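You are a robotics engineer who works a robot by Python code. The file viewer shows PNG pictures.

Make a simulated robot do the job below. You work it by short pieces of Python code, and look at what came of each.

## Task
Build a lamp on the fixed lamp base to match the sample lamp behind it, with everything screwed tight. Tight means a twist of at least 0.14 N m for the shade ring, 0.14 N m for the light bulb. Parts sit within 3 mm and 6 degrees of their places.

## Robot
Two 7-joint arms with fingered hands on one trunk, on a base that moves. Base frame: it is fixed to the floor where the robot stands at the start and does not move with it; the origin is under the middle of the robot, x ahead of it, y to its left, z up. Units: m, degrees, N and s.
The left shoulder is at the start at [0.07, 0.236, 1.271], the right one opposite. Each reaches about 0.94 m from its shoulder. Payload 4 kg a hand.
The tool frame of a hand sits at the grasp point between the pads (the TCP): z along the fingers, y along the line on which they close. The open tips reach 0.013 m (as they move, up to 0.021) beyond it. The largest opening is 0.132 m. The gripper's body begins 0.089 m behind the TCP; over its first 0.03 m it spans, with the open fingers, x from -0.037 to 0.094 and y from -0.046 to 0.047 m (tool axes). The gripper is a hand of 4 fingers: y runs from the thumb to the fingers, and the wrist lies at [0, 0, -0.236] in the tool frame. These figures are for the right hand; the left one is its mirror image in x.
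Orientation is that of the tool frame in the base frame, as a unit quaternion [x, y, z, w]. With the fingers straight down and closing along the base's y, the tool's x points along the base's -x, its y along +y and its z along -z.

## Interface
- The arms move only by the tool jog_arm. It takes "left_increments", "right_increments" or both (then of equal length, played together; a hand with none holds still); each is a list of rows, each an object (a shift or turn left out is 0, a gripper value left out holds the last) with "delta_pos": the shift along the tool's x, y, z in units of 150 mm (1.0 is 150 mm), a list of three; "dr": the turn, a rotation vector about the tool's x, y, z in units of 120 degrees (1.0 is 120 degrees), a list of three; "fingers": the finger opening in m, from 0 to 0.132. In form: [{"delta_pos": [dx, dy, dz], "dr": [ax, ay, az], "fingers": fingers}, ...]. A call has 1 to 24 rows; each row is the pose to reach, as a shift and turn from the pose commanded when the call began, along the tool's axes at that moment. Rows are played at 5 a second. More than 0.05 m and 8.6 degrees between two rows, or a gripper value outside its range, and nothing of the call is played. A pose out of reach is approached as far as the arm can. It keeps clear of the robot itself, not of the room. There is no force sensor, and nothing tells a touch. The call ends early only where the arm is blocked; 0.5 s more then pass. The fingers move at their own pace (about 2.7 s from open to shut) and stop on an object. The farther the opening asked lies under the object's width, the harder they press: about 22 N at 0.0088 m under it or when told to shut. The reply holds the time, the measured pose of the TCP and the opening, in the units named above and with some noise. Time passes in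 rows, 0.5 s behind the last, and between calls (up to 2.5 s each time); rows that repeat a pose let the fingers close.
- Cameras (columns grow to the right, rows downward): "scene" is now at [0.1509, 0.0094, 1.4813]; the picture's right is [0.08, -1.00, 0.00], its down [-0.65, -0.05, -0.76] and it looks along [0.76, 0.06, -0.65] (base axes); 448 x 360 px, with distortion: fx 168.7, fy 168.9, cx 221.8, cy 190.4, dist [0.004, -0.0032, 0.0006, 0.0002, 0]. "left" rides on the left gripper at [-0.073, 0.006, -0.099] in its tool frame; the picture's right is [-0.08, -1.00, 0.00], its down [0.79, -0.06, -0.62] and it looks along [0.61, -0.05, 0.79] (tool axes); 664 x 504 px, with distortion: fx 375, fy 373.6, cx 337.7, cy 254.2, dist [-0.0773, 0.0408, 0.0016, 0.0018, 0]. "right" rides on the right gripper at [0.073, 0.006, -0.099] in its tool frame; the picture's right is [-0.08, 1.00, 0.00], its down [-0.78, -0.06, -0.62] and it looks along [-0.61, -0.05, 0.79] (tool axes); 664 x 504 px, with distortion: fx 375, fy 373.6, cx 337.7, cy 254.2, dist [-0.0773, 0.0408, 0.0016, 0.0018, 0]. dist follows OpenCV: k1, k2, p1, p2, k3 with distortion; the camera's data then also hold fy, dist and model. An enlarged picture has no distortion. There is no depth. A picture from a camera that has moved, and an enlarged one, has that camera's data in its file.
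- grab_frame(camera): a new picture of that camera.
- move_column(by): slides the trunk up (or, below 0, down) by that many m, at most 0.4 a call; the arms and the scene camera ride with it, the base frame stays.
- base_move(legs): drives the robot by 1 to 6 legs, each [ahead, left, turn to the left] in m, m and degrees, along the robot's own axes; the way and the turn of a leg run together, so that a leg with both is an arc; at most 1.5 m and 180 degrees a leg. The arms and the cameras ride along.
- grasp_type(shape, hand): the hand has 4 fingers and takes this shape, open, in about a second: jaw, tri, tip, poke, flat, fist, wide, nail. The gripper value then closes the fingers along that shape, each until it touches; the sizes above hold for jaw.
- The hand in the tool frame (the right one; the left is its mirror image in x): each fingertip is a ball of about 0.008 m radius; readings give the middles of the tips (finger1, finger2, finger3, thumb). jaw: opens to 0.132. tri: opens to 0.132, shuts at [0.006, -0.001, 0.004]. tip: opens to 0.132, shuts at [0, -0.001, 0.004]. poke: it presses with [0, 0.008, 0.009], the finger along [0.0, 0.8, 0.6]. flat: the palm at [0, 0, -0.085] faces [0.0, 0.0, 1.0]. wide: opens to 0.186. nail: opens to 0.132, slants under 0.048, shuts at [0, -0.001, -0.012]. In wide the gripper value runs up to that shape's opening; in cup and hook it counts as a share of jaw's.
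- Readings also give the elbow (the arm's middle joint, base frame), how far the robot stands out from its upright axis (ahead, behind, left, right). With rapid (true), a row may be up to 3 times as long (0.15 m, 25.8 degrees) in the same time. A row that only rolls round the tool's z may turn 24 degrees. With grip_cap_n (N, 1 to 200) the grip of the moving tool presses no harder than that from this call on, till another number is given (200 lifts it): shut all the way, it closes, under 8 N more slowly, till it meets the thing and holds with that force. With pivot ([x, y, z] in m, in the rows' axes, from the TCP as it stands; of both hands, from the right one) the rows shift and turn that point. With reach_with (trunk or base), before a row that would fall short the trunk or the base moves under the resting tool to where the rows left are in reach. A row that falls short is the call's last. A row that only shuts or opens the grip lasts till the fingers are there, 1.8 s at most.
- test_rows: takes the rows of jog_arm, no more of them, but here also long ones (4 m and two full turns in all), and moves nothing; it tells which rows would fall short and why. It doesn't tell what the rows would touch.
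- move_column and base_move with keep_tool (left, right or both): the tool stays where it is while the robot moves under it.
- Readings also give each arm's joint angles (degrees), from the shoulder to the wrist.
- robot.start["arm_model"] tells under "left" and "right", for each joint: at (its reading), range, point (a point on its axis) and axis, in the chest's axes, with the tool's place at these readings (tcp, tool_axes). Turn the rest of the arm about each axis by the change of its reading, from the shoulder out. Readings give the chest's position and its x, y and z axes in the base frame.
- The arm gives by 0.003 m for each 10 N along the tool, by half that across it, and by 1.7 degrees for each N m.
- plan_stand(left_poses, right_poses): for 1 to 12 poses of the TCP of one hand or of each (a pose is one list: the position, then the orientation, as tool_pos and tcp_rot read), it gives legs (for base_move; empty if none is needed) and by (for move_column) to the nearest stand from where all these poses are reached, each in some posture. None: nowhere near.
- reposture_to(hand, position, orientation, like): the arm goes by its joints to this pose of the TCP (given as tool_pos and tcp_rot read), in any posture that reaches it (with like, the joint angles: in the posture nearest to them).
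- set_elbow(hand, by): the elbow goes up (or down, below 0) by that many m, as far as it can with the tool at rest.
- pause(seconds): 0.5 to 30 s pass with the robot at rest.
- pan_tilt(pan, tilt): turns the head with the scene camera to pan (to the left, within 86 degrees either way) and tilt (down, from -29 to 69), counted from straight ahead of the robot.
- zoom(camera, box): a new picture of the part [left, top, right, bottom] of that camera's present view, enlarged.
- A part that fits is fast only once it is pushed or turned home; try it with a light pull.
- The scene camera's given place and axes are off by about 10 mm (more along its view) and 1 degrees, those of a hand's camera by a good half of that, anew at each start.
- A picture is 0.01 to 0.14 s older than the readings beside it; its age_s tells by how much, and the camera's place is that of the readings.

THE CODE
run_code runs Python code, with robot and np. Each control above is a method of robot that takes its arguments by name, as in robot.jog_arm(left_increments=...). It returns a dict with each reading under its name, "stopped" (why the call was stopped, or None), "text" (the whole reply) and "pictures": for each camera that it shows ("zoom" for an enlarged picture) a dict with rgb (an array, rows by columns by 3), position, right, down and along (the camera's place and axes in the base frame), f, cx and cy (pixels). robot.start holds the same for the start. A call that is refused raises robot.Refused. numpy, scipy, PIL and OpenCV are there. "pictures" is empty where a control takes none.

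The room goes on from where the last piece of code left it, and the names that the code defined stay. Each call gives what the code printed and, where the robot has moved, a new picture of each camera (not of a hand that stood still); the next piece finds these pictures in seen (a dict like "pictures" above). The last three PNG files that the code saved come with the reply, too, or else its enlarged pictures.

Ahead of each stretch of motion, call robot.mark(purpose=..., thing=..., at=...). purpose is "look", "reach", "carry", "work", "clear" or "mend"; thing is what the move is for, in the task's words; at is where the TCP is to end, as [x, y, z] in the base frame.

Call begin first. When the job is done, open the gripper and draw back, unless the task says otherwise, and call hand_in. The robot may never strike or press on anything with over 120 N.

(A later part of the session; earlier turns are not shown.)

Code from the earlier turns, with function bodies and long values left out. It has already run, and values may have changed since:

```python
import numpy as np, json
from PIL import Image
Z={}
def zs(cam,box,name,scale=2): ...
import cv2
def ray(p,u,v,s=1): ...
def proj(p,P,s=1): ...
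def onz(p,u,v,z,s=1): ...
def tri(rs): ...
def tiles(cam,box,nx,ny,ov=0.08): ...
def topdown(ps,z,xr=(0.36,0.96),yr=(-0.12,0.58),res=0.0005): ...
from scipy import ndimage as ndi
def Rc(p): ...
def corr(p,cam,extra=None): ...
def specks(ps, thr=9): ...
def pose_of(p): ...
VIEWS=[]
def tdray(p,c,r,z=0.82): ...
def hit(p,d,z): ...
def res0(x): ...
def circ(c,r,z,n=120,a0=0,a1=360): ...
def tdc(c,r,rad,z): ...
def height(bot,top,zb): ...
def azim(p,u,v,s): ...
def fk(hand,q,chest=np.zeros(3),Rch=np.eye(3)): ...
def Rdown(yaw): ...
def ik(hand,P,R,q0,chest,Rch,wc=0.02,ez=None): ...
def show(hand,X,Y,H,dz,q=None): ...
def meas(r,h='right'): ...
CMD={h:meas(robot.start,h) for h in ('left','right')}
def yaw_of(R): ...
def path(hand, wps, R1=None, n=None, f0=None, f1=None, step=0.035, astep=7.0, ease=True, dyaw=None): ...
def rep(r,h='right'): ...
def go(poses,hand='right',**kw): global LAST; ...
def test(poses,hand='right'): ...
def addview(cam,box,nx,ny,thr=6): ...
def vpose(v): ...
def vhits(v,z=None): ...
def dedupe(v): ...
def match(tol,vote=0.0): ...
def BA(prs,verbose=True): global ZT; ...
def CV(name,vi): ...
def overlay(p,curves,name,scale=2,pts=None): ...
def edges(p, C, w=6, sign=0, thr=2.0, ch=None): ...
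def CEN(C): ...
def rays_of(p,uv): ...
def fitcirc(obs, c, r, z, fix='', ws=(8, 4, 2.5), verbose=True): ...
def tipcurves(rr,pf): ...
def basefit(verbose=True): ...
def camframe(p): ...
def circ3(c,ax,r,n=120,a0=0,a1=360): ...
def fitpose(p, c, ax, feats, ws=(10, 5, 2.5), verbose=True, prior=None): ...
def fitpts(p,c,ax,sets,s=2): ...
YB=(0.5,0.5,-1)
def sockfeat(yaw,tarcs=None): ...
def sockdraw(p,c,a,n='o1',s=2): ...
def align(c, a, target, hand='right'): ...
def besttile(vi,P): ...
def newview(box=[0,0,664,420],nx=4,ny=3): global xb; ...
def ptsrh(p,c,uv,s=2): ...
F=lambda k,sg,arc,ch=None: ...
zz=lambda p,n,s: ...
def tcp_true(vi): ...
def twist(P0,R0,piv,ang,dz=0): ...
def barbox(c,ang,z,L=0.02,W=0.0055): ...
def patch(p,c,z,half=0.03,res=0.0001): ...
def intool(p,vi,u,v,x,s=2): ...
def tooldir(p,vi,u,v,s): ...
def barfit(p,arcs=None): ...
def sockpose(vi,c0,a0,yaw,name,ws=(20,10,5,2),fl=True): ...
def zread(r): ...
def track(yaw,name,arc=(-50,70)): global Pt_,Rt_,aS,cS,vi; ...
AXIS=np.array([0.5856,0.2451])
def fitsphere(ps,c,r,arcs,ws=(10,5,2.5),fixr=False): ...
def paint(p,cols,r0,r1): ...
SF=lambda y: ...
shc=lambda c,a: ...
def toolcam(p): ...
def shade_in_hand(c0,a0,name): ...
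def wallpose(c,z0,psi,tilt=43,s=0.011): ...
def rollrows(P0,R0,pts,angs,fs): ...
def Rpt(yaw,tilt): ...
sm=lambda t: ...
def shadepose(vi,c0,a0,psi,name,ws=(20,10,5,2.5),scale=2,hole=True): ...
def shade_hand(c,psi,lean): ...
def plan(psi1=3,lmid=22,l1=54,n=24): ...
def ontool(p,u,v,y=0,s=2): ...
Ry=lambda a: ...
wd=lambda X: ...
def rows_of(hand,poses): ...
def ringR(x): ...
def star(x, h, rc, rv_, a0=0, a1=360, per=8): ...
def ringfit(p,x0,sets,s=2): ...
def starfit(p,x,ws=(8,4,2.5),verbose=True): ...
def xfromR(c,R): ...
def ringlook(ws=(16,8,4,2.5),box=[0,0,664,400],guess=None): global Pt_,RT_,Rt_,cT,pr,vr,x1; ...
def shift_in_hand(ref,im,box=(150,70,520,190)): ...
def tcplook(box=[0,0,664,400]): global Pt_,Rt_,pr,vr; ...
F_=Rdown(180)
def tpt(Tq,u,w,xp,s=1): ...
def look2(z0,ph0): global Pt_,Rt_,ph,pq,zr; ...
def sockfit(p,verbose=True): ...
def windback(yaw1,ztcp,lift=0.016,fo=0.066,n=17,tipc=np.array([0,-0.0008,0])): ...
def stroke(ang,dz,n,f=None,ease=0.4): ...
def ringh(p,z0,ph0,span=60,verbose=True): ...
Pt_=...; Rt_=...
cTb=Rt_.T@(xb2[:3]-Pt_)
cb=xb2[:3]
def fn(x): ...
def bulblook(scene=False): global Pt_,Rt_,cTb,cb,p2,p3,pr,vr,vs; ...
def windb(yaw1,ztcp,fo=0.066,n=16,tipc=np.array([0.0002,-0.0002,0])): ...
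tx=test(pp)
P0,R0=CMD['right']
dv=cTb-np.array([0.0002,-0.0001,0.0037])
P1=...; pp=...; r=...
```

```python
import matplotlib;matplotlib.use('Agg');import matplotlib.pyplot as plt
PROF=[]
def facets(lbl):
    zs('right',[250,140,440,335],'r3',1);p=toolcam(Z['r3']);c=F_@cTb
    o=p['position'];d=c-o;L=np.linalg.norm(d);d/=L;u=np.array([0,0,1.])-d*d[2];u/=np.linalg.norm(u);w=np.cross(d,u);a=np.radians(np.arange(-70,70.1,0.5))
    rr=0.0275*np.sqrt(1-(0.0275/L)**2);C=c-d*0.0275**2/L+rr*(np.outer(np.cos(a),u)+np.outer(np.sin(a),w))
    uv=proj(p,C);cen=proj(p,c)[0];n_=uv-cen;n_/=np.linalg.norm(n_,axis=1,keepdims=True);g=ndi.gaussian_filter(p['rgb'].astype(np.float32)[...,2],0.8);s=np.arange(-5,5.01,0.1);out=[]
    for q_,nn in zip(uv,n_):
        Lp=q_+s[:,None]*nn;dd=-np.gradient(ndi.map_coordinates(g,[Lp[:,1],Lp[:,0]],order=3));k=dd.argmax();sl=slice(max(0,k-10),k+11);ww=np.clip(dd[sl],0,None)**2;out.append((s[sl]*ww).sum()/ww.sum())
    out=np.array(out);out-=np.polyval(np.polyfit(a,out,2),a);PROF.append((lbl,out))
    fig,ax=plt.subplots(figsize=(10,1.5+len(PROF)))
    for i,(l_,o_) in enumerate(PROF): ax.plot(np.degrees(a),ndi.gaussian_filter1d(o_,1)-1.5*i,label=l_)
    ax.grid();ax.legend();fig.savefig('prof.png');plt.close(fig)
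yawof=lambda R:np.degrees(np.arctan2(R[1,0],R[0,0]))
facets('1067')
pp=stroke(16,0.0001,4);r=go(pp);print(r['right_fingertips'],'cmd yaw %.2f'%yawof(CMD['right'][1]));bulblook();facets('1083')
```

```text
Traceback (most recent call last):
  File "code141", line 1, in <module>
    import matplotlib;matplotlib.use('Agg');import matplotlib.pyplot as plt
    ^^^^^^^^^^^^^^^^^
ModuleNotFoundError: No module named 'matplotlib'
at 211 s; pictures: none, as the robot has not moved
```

```python
PROF=[]
def facets(lbl):
    zs('right',[250,140,440,335],'r3',1);p=toolcam(Z['r3']);c=F_@cTb
    o=p['position'];d=c-o;L=np.linalg.norm(d);d/=L;u=np.array([0,0,1.])-d*d[2];u/=np.linalg.norm(u);w=np.cross(d,u);a=np.radians(np.arange(-70,70.1,0.5))
    rr=0.0275*np.sqrt(1-(0.0275/L)**2);C=c-d*0.0275**2/L+rr*(np.outer(np.cos(a),u)+np.outer(np.sin(a),w))
    uv=proj(p,C);cen=proj(p,c)[0];n_=uv-cen;n_/=np.linalg.norm(n_,axis=1,keepdims=True);g=ndi.gaussian_filter(p['rgb'].astype(np.float32)[...,2],0.8);s=np.arange(-5,5.01,0.1);out=[]
    for q_,nn in zip(uv,n_):
        Lp=q_+s[:,None]*nn;dd=-np.gradient(ndi.map_coordinates(g,[Lp[:,1],Lp[:,0]],order=3));k=dd.argmax();sl=slice(max(0,k-10),k+11);ww=np.clip(dd[sl],0,None)**2+1e-9;out.append((s[sl]*ww).sum()/ww.sum())
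    out=np.array(out);out-=np.polyval(np.polyfit(a,out,2),a);PROF.append((lbl,out))
    im=np.full((140*len(PROF)+40,1130,3),255,np.uint8)
    for x_ in range(0,1130,80): cv2.line(im,(x_,0),(x_,im.shape[0]),(220,220,220),1)
    for i,(l_,o_) in enumerate(PROF):
        cv2.polylines(im,[np.c_[np.arange(len(o_))*4,80+140*i-60*ndi.gaussian_filter1d(o_,1)].astype(np.int32)],False,(0,0,200),1,cv2.LINE_AA);cv2.putText(im,l_,(5,20+140*i),0,0.6,(0,0,0))
    Image.fromarray(im).save('prof.png')
yawof=lambda R:np.degrees(np.arctan2(R[1,0],R[0,0]))
facets('1067')
pp=stroke(16,0.0001,4);r=go(pp);print(r['right_fingertips'],'cmd yaw %.2f'%yawof(CMD['right'][1]));bulblook();facets('1083')
```

```text
r3 955.7 313.4 296.1 (504, 664, 3)
t 211.9 stopped None P [0.5844 0.2453 0.9115] err [-2.1255  2.3881  1.4679] yaw -110.7 z [ 0.0067 -0.0027 -1.    ] gap 0.0484 q [125.1, 31.8, -111.3, 138.8, -66.9, 17.7, 58.7] elbow [0.6702, -0.0118, 1.3175]
[[0.023, 0.0805, 0.0041], [-0.0006, 0.0315, 0.0048], [-0.023, 0.083, 0.0017], [0.0005, -0.0336, 0.0027]] cmd yaw -111.00
right 44 specks; view 71
view 71 extra [-0.18 -1.49  0.06  0.35  0.5   0.45] matches 337 ZT 0.8001 base [0.5857 0.2452] cal [-3.  -0.6  2.9 -5.4  7.1  6.9]
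tcp [0.5856 0.2444 0.9109] off [-0.9  1.5  0.9] yaw err 0.25
r1 657.7 319.4 351.6 (504, 664, 3)
sphere [0.5852 0.2443 0.9079] h 0.1079 dia 0.0550 [71, 80, 80, 79] med 0.04
in tool [0.2 0.3 3. ] slip [-0.1  0.1 -0.2]
r2 2160.5 301.6 906.0 (504, 664, 3)
r3 955.7 313.4 296.1 (504, 664, 3)
at 212 s; pictures: scene, right, r2.png, r3.png, prof.png
```

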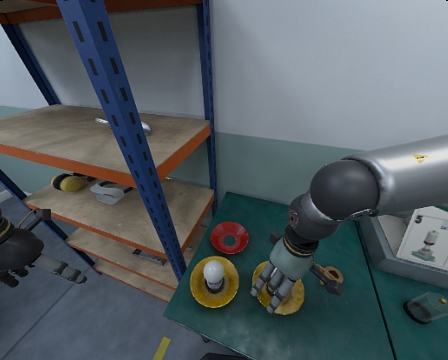

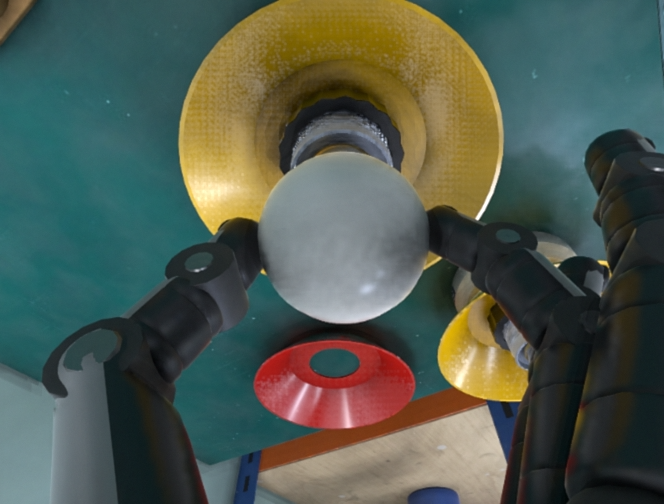

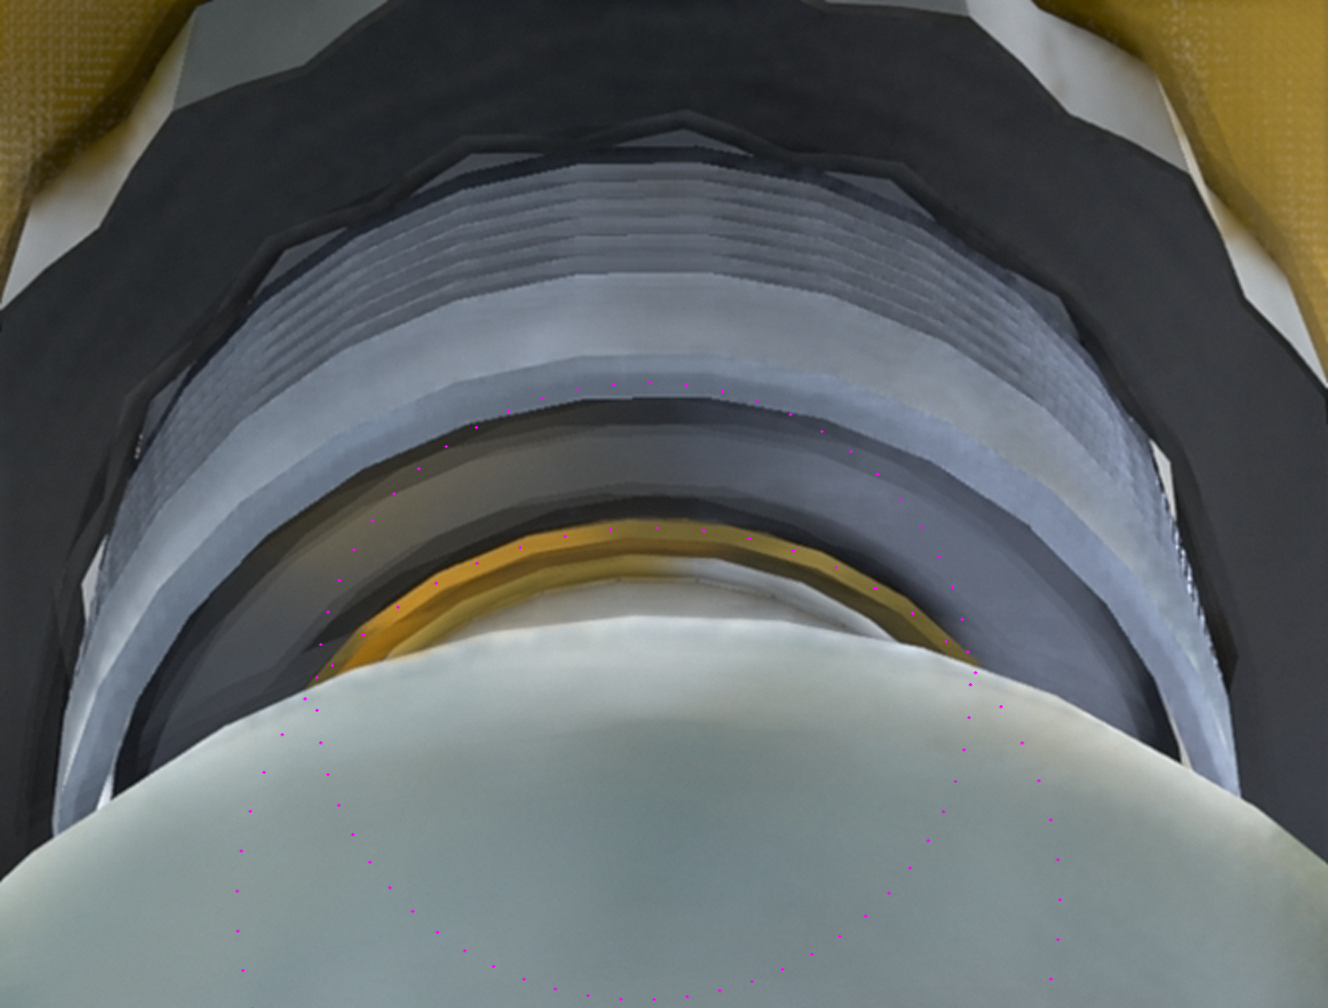

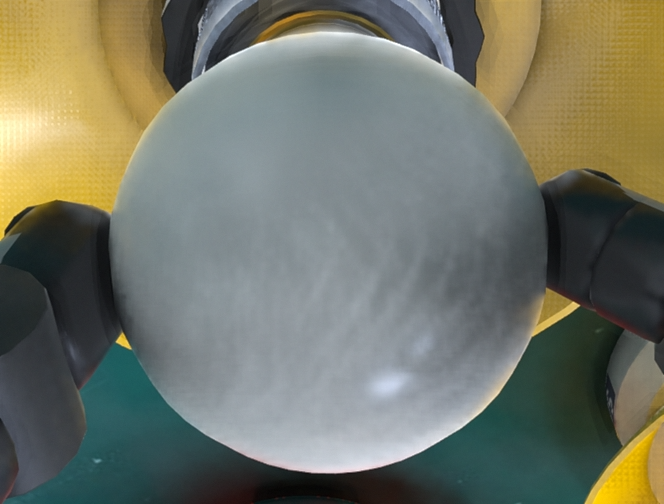

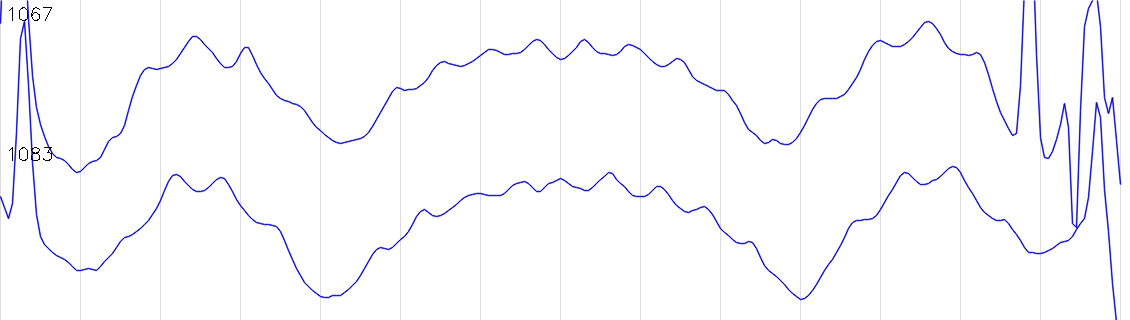

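```python
def unwrap_bulb(pz):
    p=toolcam(pz);c=F_@cTb;lat=np.radians(np.arange(15,72,0.3));lon=np.radians(np.arange(180-80,180+80,0.3));LO,LA=np.meshgrid(lon,lat)
    X=c+0.0275*np.stack([np.cos(LA)*np.cos(LO),np.cos(LA)*np.sin(LO),np.sin(LA)],-1).reshape(-1,3);uv=proj(p,X)
    g=pz['rgb'].astype(np.float32).mean(2);I=ndi.map_coordinates(g,[uv[:,1],uv[:,0]],order=1).reshape(LO.shape)
    H=ndi.gaussian_filter(I,2)-ndi.gaussian_filter(I,8);return np.clip(H,-1.5,1.5)
U0=unwrap_bulb(Z['r3'])
pp=stroke(10,0,3);r=go(pp,grip_cap_n=8);print(r['right_fingertips'],'cmd yaw %.2f'%yawof(CMD['right'][1]));bulblook();facets('1093')
U1=unwrap_bulb(Z['r3'])
def ccs(U0,U1):
    m=60;out=[(s*0.3,np.corrcoef(U0[10:-10,m:-m].ravel(),np.roll(U1,-s,1)[10:-10,m:-m].ravel())[0,1]) for s in range(-50,51,3)];print([(round(a,1),round(float(b),2)) for a,b in out])
ccs(U0,U1)
Image.fromarray(np.clip(np.vstack([U0,U1])*80+128,0,255).astype(np.uint8)).resize((1068,760)).save('tex.png')
```

```text
t 212.9 stopped None P [0.5844 0.245  0.9116] err [-2.2276  2.1106  1.5679] yaw -120.5 z [ 0.0007  0.0027 -1.    ] gap 0.0483 q [124.5, 32.4, -110.7, 138.7, -67.4, 17.9, 68.2] elbow [0.672, -0.0172, 1.3128]
[[0.0228, 0.0769, 0.0029], [-0.0006, 0.0315, 0.0048], [-0.023, 0.083, 0.0017], [0.0005, -0.0336, 0.0027]] cmd yaw -121.00
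right 59 specks; view 72
view 72 extra [ 1.65 -0.28  0.59 -0.12  0.95 -1.14] matches 393 ZT 0.8001 base [0.5857 0.2452] cal [-3.  -0.6  2.9 -5.4  7.1  6.8]
tcp [0.5856 0.244  0.911 ] off [-1.   1.1  1. ] yaw err 0.39
r1 657.7 319.4 351.6 (504, 664, 3)
sphere [0.5854 0.2441 0.9078] h 0.1077 dia 0.0550 [74, 80, 80, 80] med 0.05
in tool [-0.   0.2  3.2] slip [-0.2 -0.1  0.3]
r2 2160.5 301.6 906.0 (504, 664, 3)
r3 955.7 313.4 296.1 (504, 664, 3)
[(-15.0, -0.02), (-14.1, -0.02), (-13.2, -0.01), (-12.3, -0.0), (-11.4, 0.01), (-10.5, 0.02), (-9.6, 0.03), (-8.7, 0.03), (-7.8, 0.03), (-6.9, 0.03), (-6.0, 0.02), (-5.1, 0.02), (-4.2, 0.01), (-3.3, 0.01), (-2.4, -0.01), (-1.5, -0.02), (-0.6, -0.03), (0.3, -0.03), (1.2, -0.03), (2.1, -0.02), (3.0, -0.0), (3.9, 0.03), (4.8, 0.08), (5.7, 0.12), (6.6, 0.16), (7.5, 0.18), (8.4, 0.16), (9.3, 0.12), (10.2, 0.08), (11.1, 0.04), (12.0, 0.02), (12.9, 0.01), (13.8, 0.0), (14.7, -0.0)]
at 213 s; pictures: scene, right, r3.png, prof.png, tex.png
```

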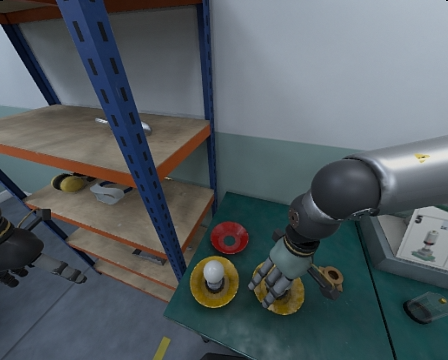

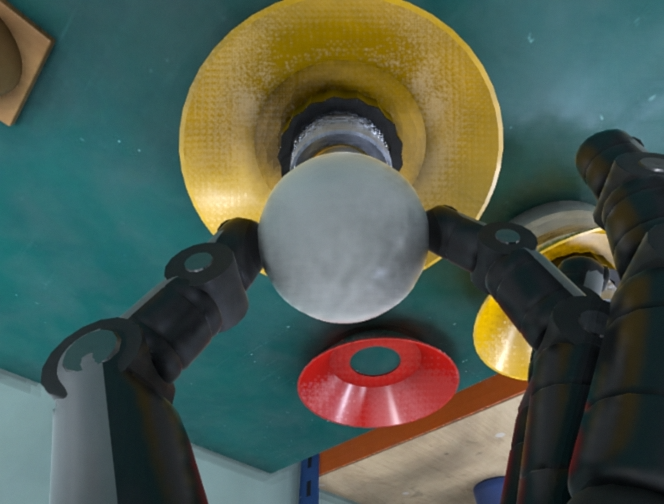

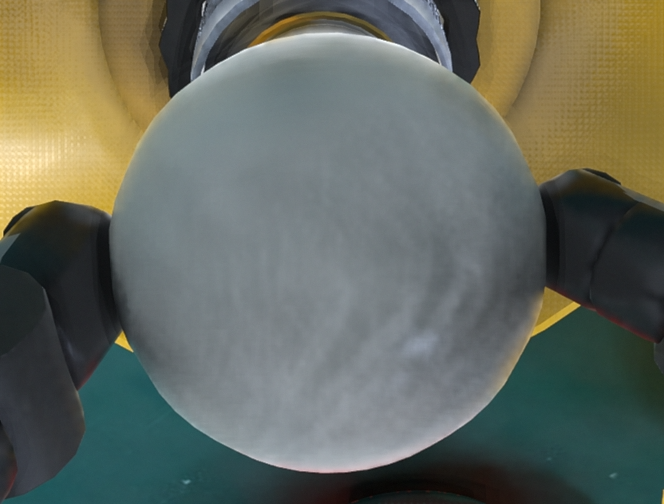

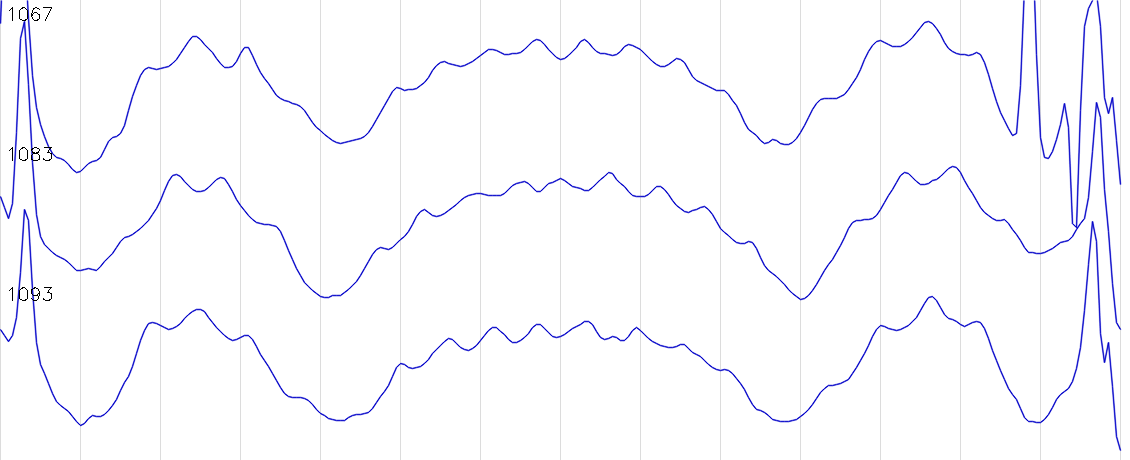

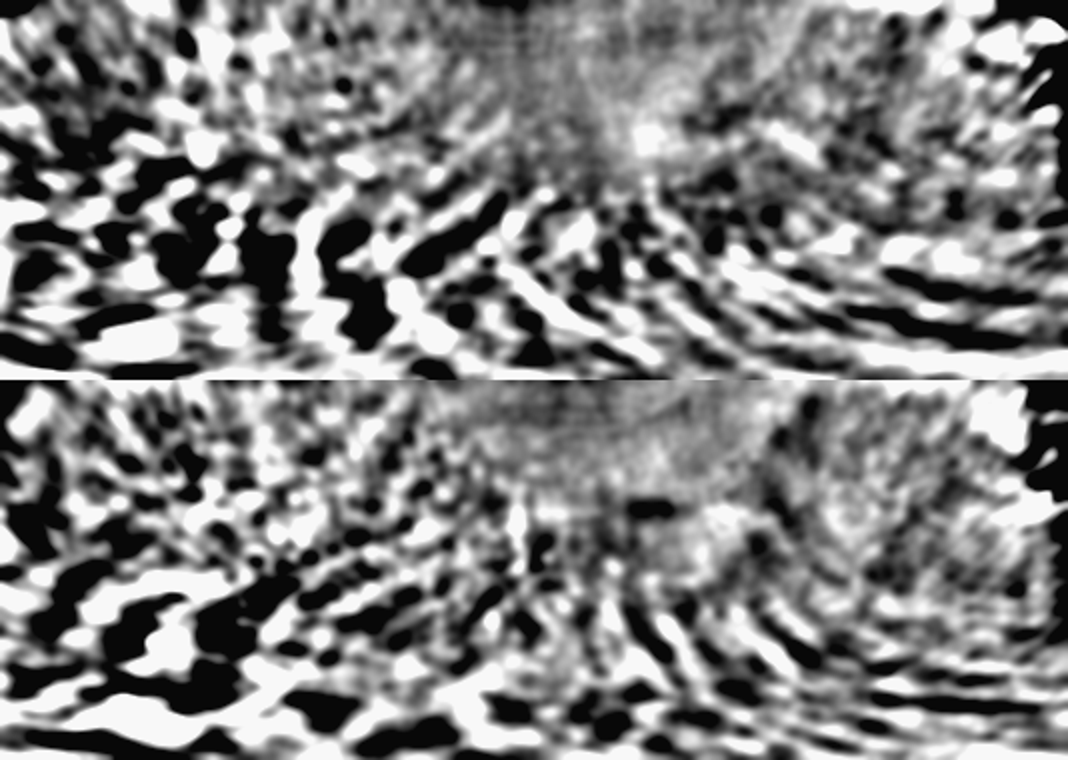

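```python
P0,R0=CMD['right'];U0=U1;yb=yawof(Rt_)
robot.mark(purpose='clear',thing='light bulb',at=[float(x) for x in P0])
r=go([(P0,R0,0.072)]);print(r['right_fingertips']);bulblook();facets('free');print('spring-back %.2f deg'%(yb-yawof(Rt_)));ccs(U0,unwrap_bulb(Z['r3']))
```

```text
t 214.4 stopped None P [0.5845 0.2448 0.9113] err [-2.1276  1.9106  1.2679] yaw -121.1 z [ 0.  0. -1.] gap 0.0719 q [124.4, 32.4, -110.8, 138.7, -67.4, 17.8, 68.7] elbow [0.672, -0.0172, 1.3128]
[[0.0236, 0.1007, -0.0116], [-0.0002, 0.044, 0.0047], [-0.023, 0.101, -0.0107], [0.0013, -0.0452, 0.004]]
right 64 specks; view 73
view 73 extra [-0.41 -0.78  0.55  0.52  0.94  0.6 ] matches 610 ZT 0.8001 base [0.5857 0.2452] cal [-3.  -0.6  2.9 -5.4  7.1  6.9]
tcp [0.5857 0.2438 0.9106] off [-1.   0.9  0.6] yaw err -0.17
r1 657.7 319.4 351.6 (504, 664, 3)
sphere [0.5858 0.2452 0.9073] h 0.1072 dia 0.0550 [76, 80, 80, 78] med 0.08
in tool [-1.3  0.6  3.4] slip [-1.2  0.4  0.1]
r2 2160.5 301.6 906.0 (504, 664, 3)
r3 955.7 313.4 296.1 (504, 664, 3)
spring-back 0.56 deg
[(-15.0, 0.04), (-14.1, -0.01), (-13.2, -0.05), (-12.3, -0.08), (-11.4, -0.09), (-10.5, -0.09), (-9.6, -0.07), (-8.7, -0.05), (-7.8, -0.02), (-6.9, 0.03), (-6.0, 0.08), (-5.1, 0.12), (-4.2, 0.14), (-3.3, 0.16), (-2.4, 0.18), (-1.5, 0.21), (-0.6, 0.25), (0.3, 0.3), (1.2, 0.32), (2.1, 0.3), (3.0, 0.24), (3.9, 0.16), (4.8, 0.08), (5.7, 0.03), (6.6, 0.0), (7.5, -0.0), (8.4, 0.01), (9.3, 0.02), (10.2, 0.04), (11.1, 0.07), (12.0, 0.09), (12.9, 0.1), (13.8, 0.08), (14.7, 0.06)]
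at 214 s; pictures: scene, right, r2.png, r3.png, prof.png
```

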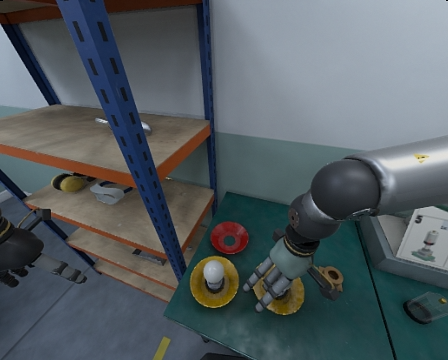

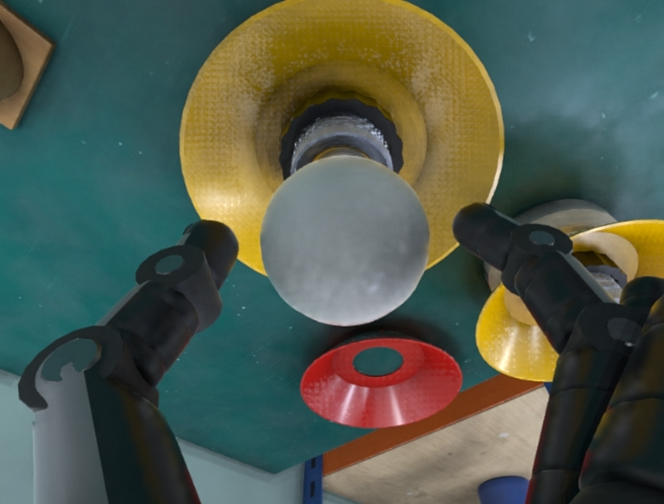

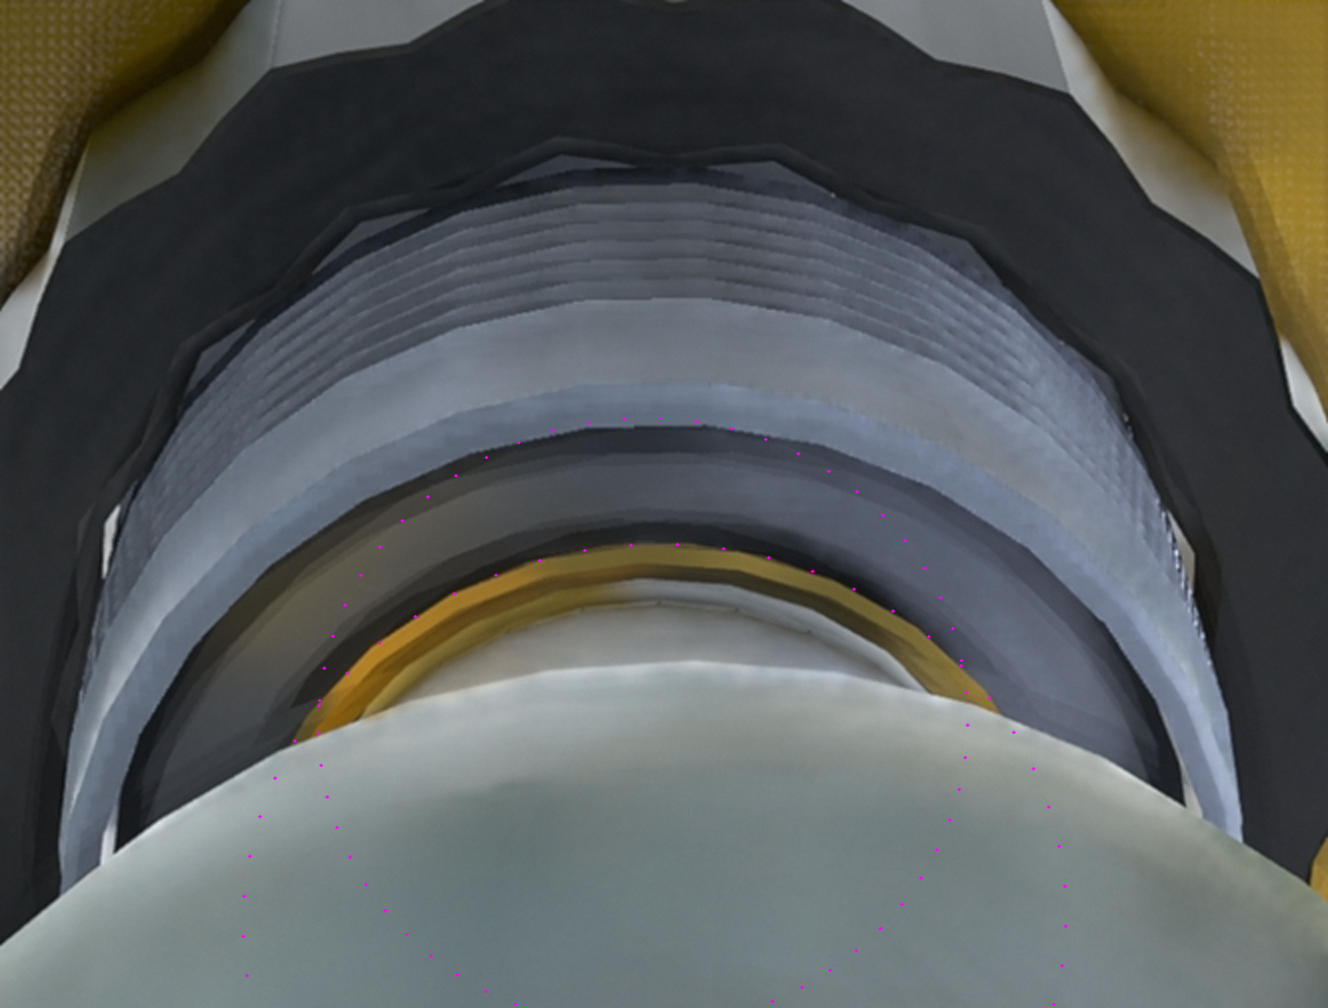

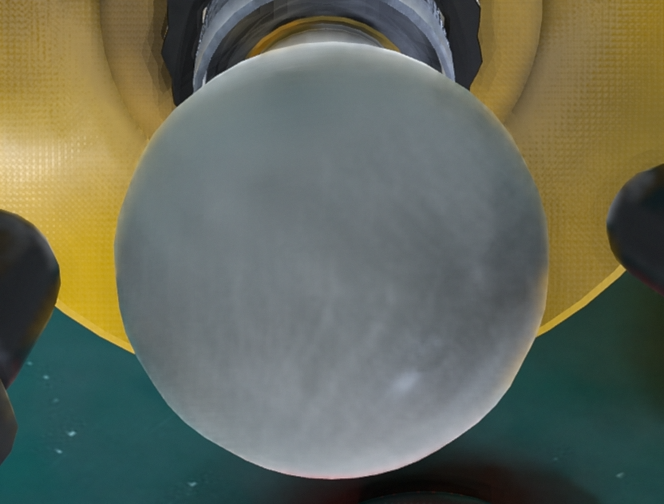

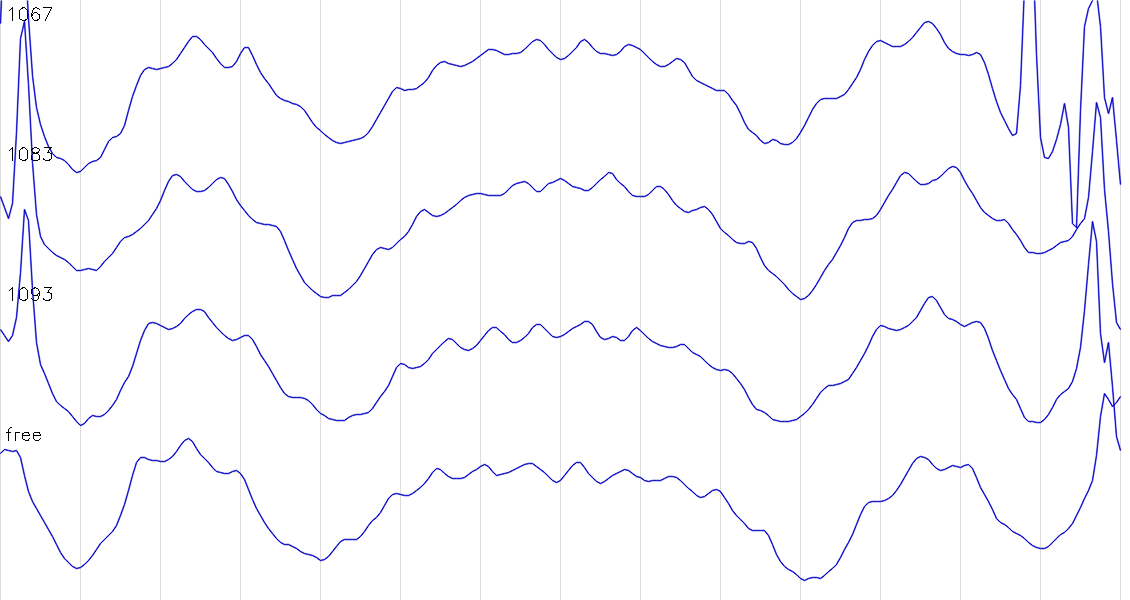

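```python
P0,R0=CMD['right']
pp=path('right',[P0+[0,0,0.025],P0+[0.002,-0.004,0.055],P0+[0.03,-0.06,0.10],P0+[0.06,-0.13,0.115]],n=9,f0=0.075,f1=0.11)
tx=test(pp);print(tx)
if tx.startswith('every'):
    robot.mark(purpose='clear',thing='light bulb',at=[float(x) for x in pp[-1][0]])
    r=go(pp)
    v=addview('scene',[175,200,365,358],3,3);dedupe(v);BA(match(0.002,0.008),False);BA(match(0.0012),False);vs=len(VIEWS)-1
    zs('scene',[182,240,312,325],'s2',2)
    zs('scene',[245,252,315,322],'s3',2);pm=CV('s3',vs)
    zs('scene',[180,248,250,314],'s4',2);psm=CV('s4',vs)
    SAM=np.array([0.5167,0.4071])
    for nm,p,c in (('built',pm,AXIS),('sample',psm,SAM)):
        print(nm);x=fitsphere([p],np.r_[c,0.9074],0.0275,[(-110,110)],ws=(8,4,2),fixr=True)
        c1,a1=fitpose(p,np.r_[c,0.83],np.array([0,0,1.]),[(0.069,0.0297,-1,[(50,310)],YB),(0.0421,0.0018,0,[(90,270)])],ws=(6,3,2))
        overlay(p,shc(c1,a1)[:2]+[circ(c,0.0288,0.845,60,70,290),circ(c,0.0215,0.8655,40,90,270)],'s3' if nm=='built' else 's4',2)
```

```text
every row is in reach
right fingertips at the last pose, as now bent (base frame): [[0.546, 0.148, 1.037], [0.607, 0.138, 1.021], [0.57, 0.187, 1.037], [0.683, 0.092, 1.022]]
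t 216.8 stopped None P [0.6453 0.1148 1.0259] err [-1.3276  1.9106  0.8679] yaw -121.1 z [-0.001   0.0017 -1.    ] gap 0.1062 q [151.9, 55.8, -121.6, 136.8, -82.2, 37.7, 38.3] elbow [0.5816, -0.1732, 1.3358]
scene 355 specks; view 74
s2 582.1 137.0 -137.6 (358, 448, 3)
s3 866.5 -74.6 -315.3 (358, 448, 3)
s4 920.3 260.9 -313.5 (358, 448, 3)
built
sphere [0.587  0.2448 0.9048] h 0.1047 dia 0.0550 [80] med 0.11
c [0.5868 0.2463 0.8291] axis [0.0011 0.0007 1.    ] tilt 0.1 n [104, 71] med 0.00
sample
sphere [0.5177 0.4079 0.9053] h 0.1052 dia 0.0550 [80] med 0.11
c [0.5172 0.4075 0.8292] axis [0.002  0.0005 1.    ] tilt 0.1 n [104, 72] med 0.00
at 217 s; pictures: scene, right, s2.png, s3.png, s4.png
```

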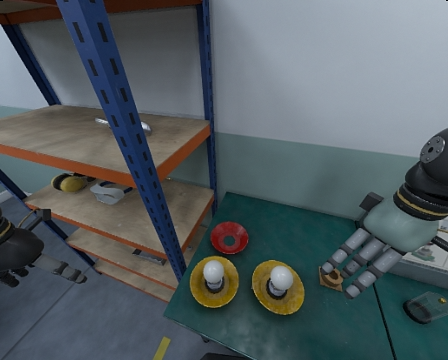

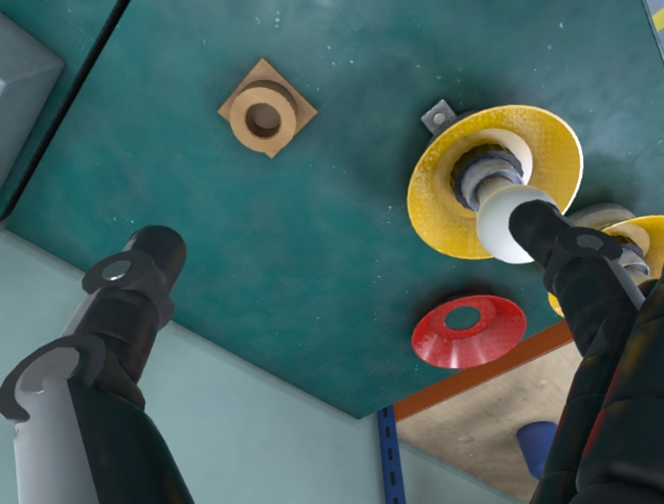

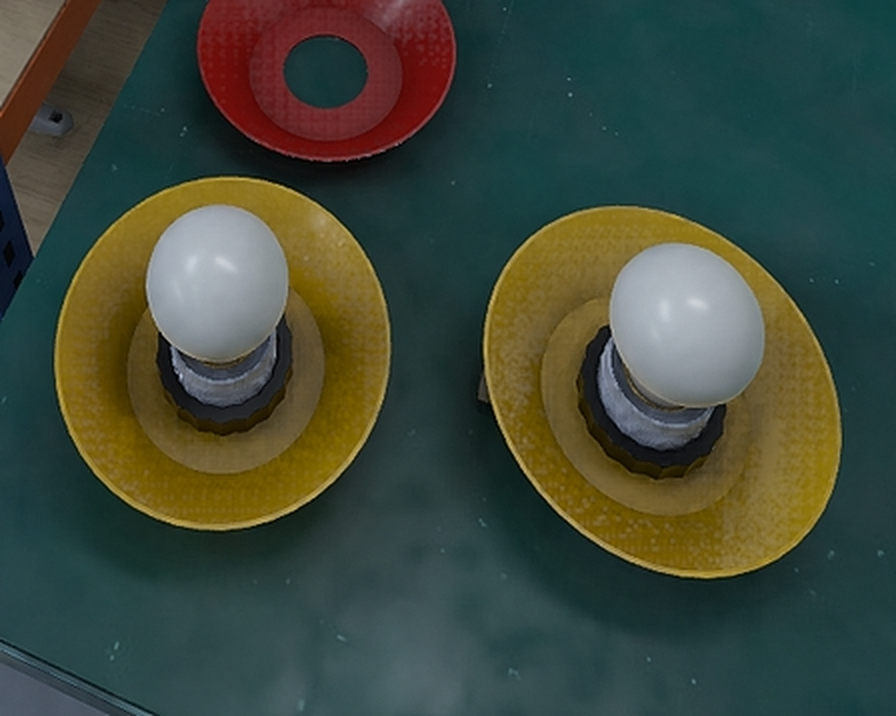

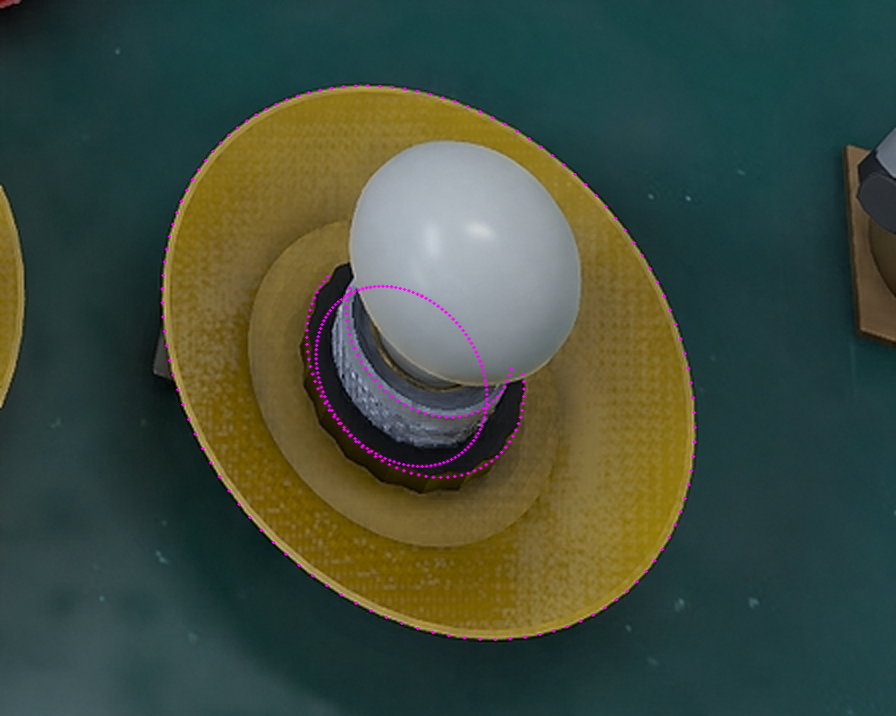

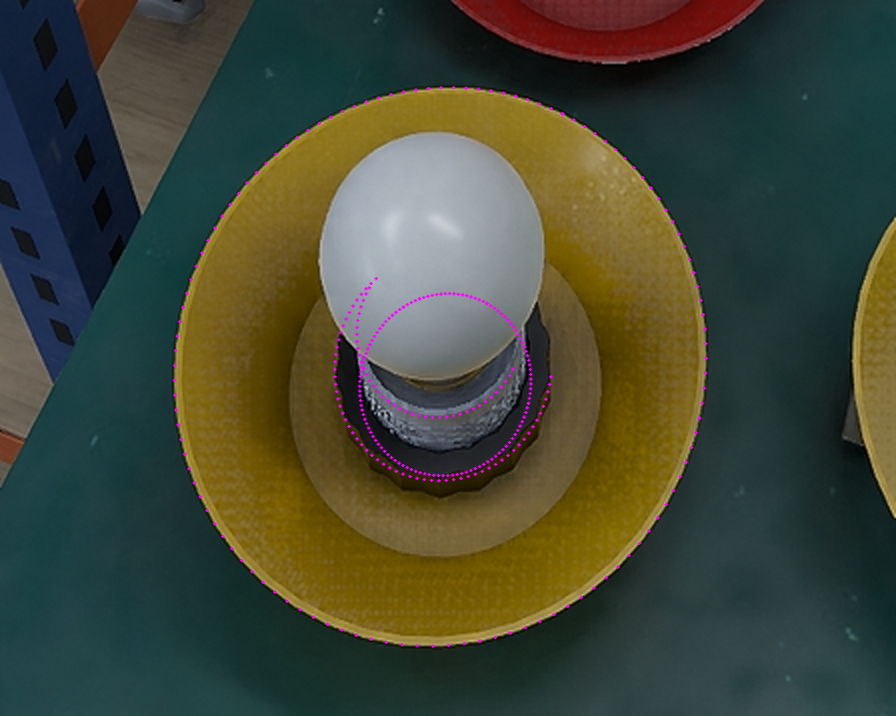

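Request:
hand_in()

```text
Handed in.
```

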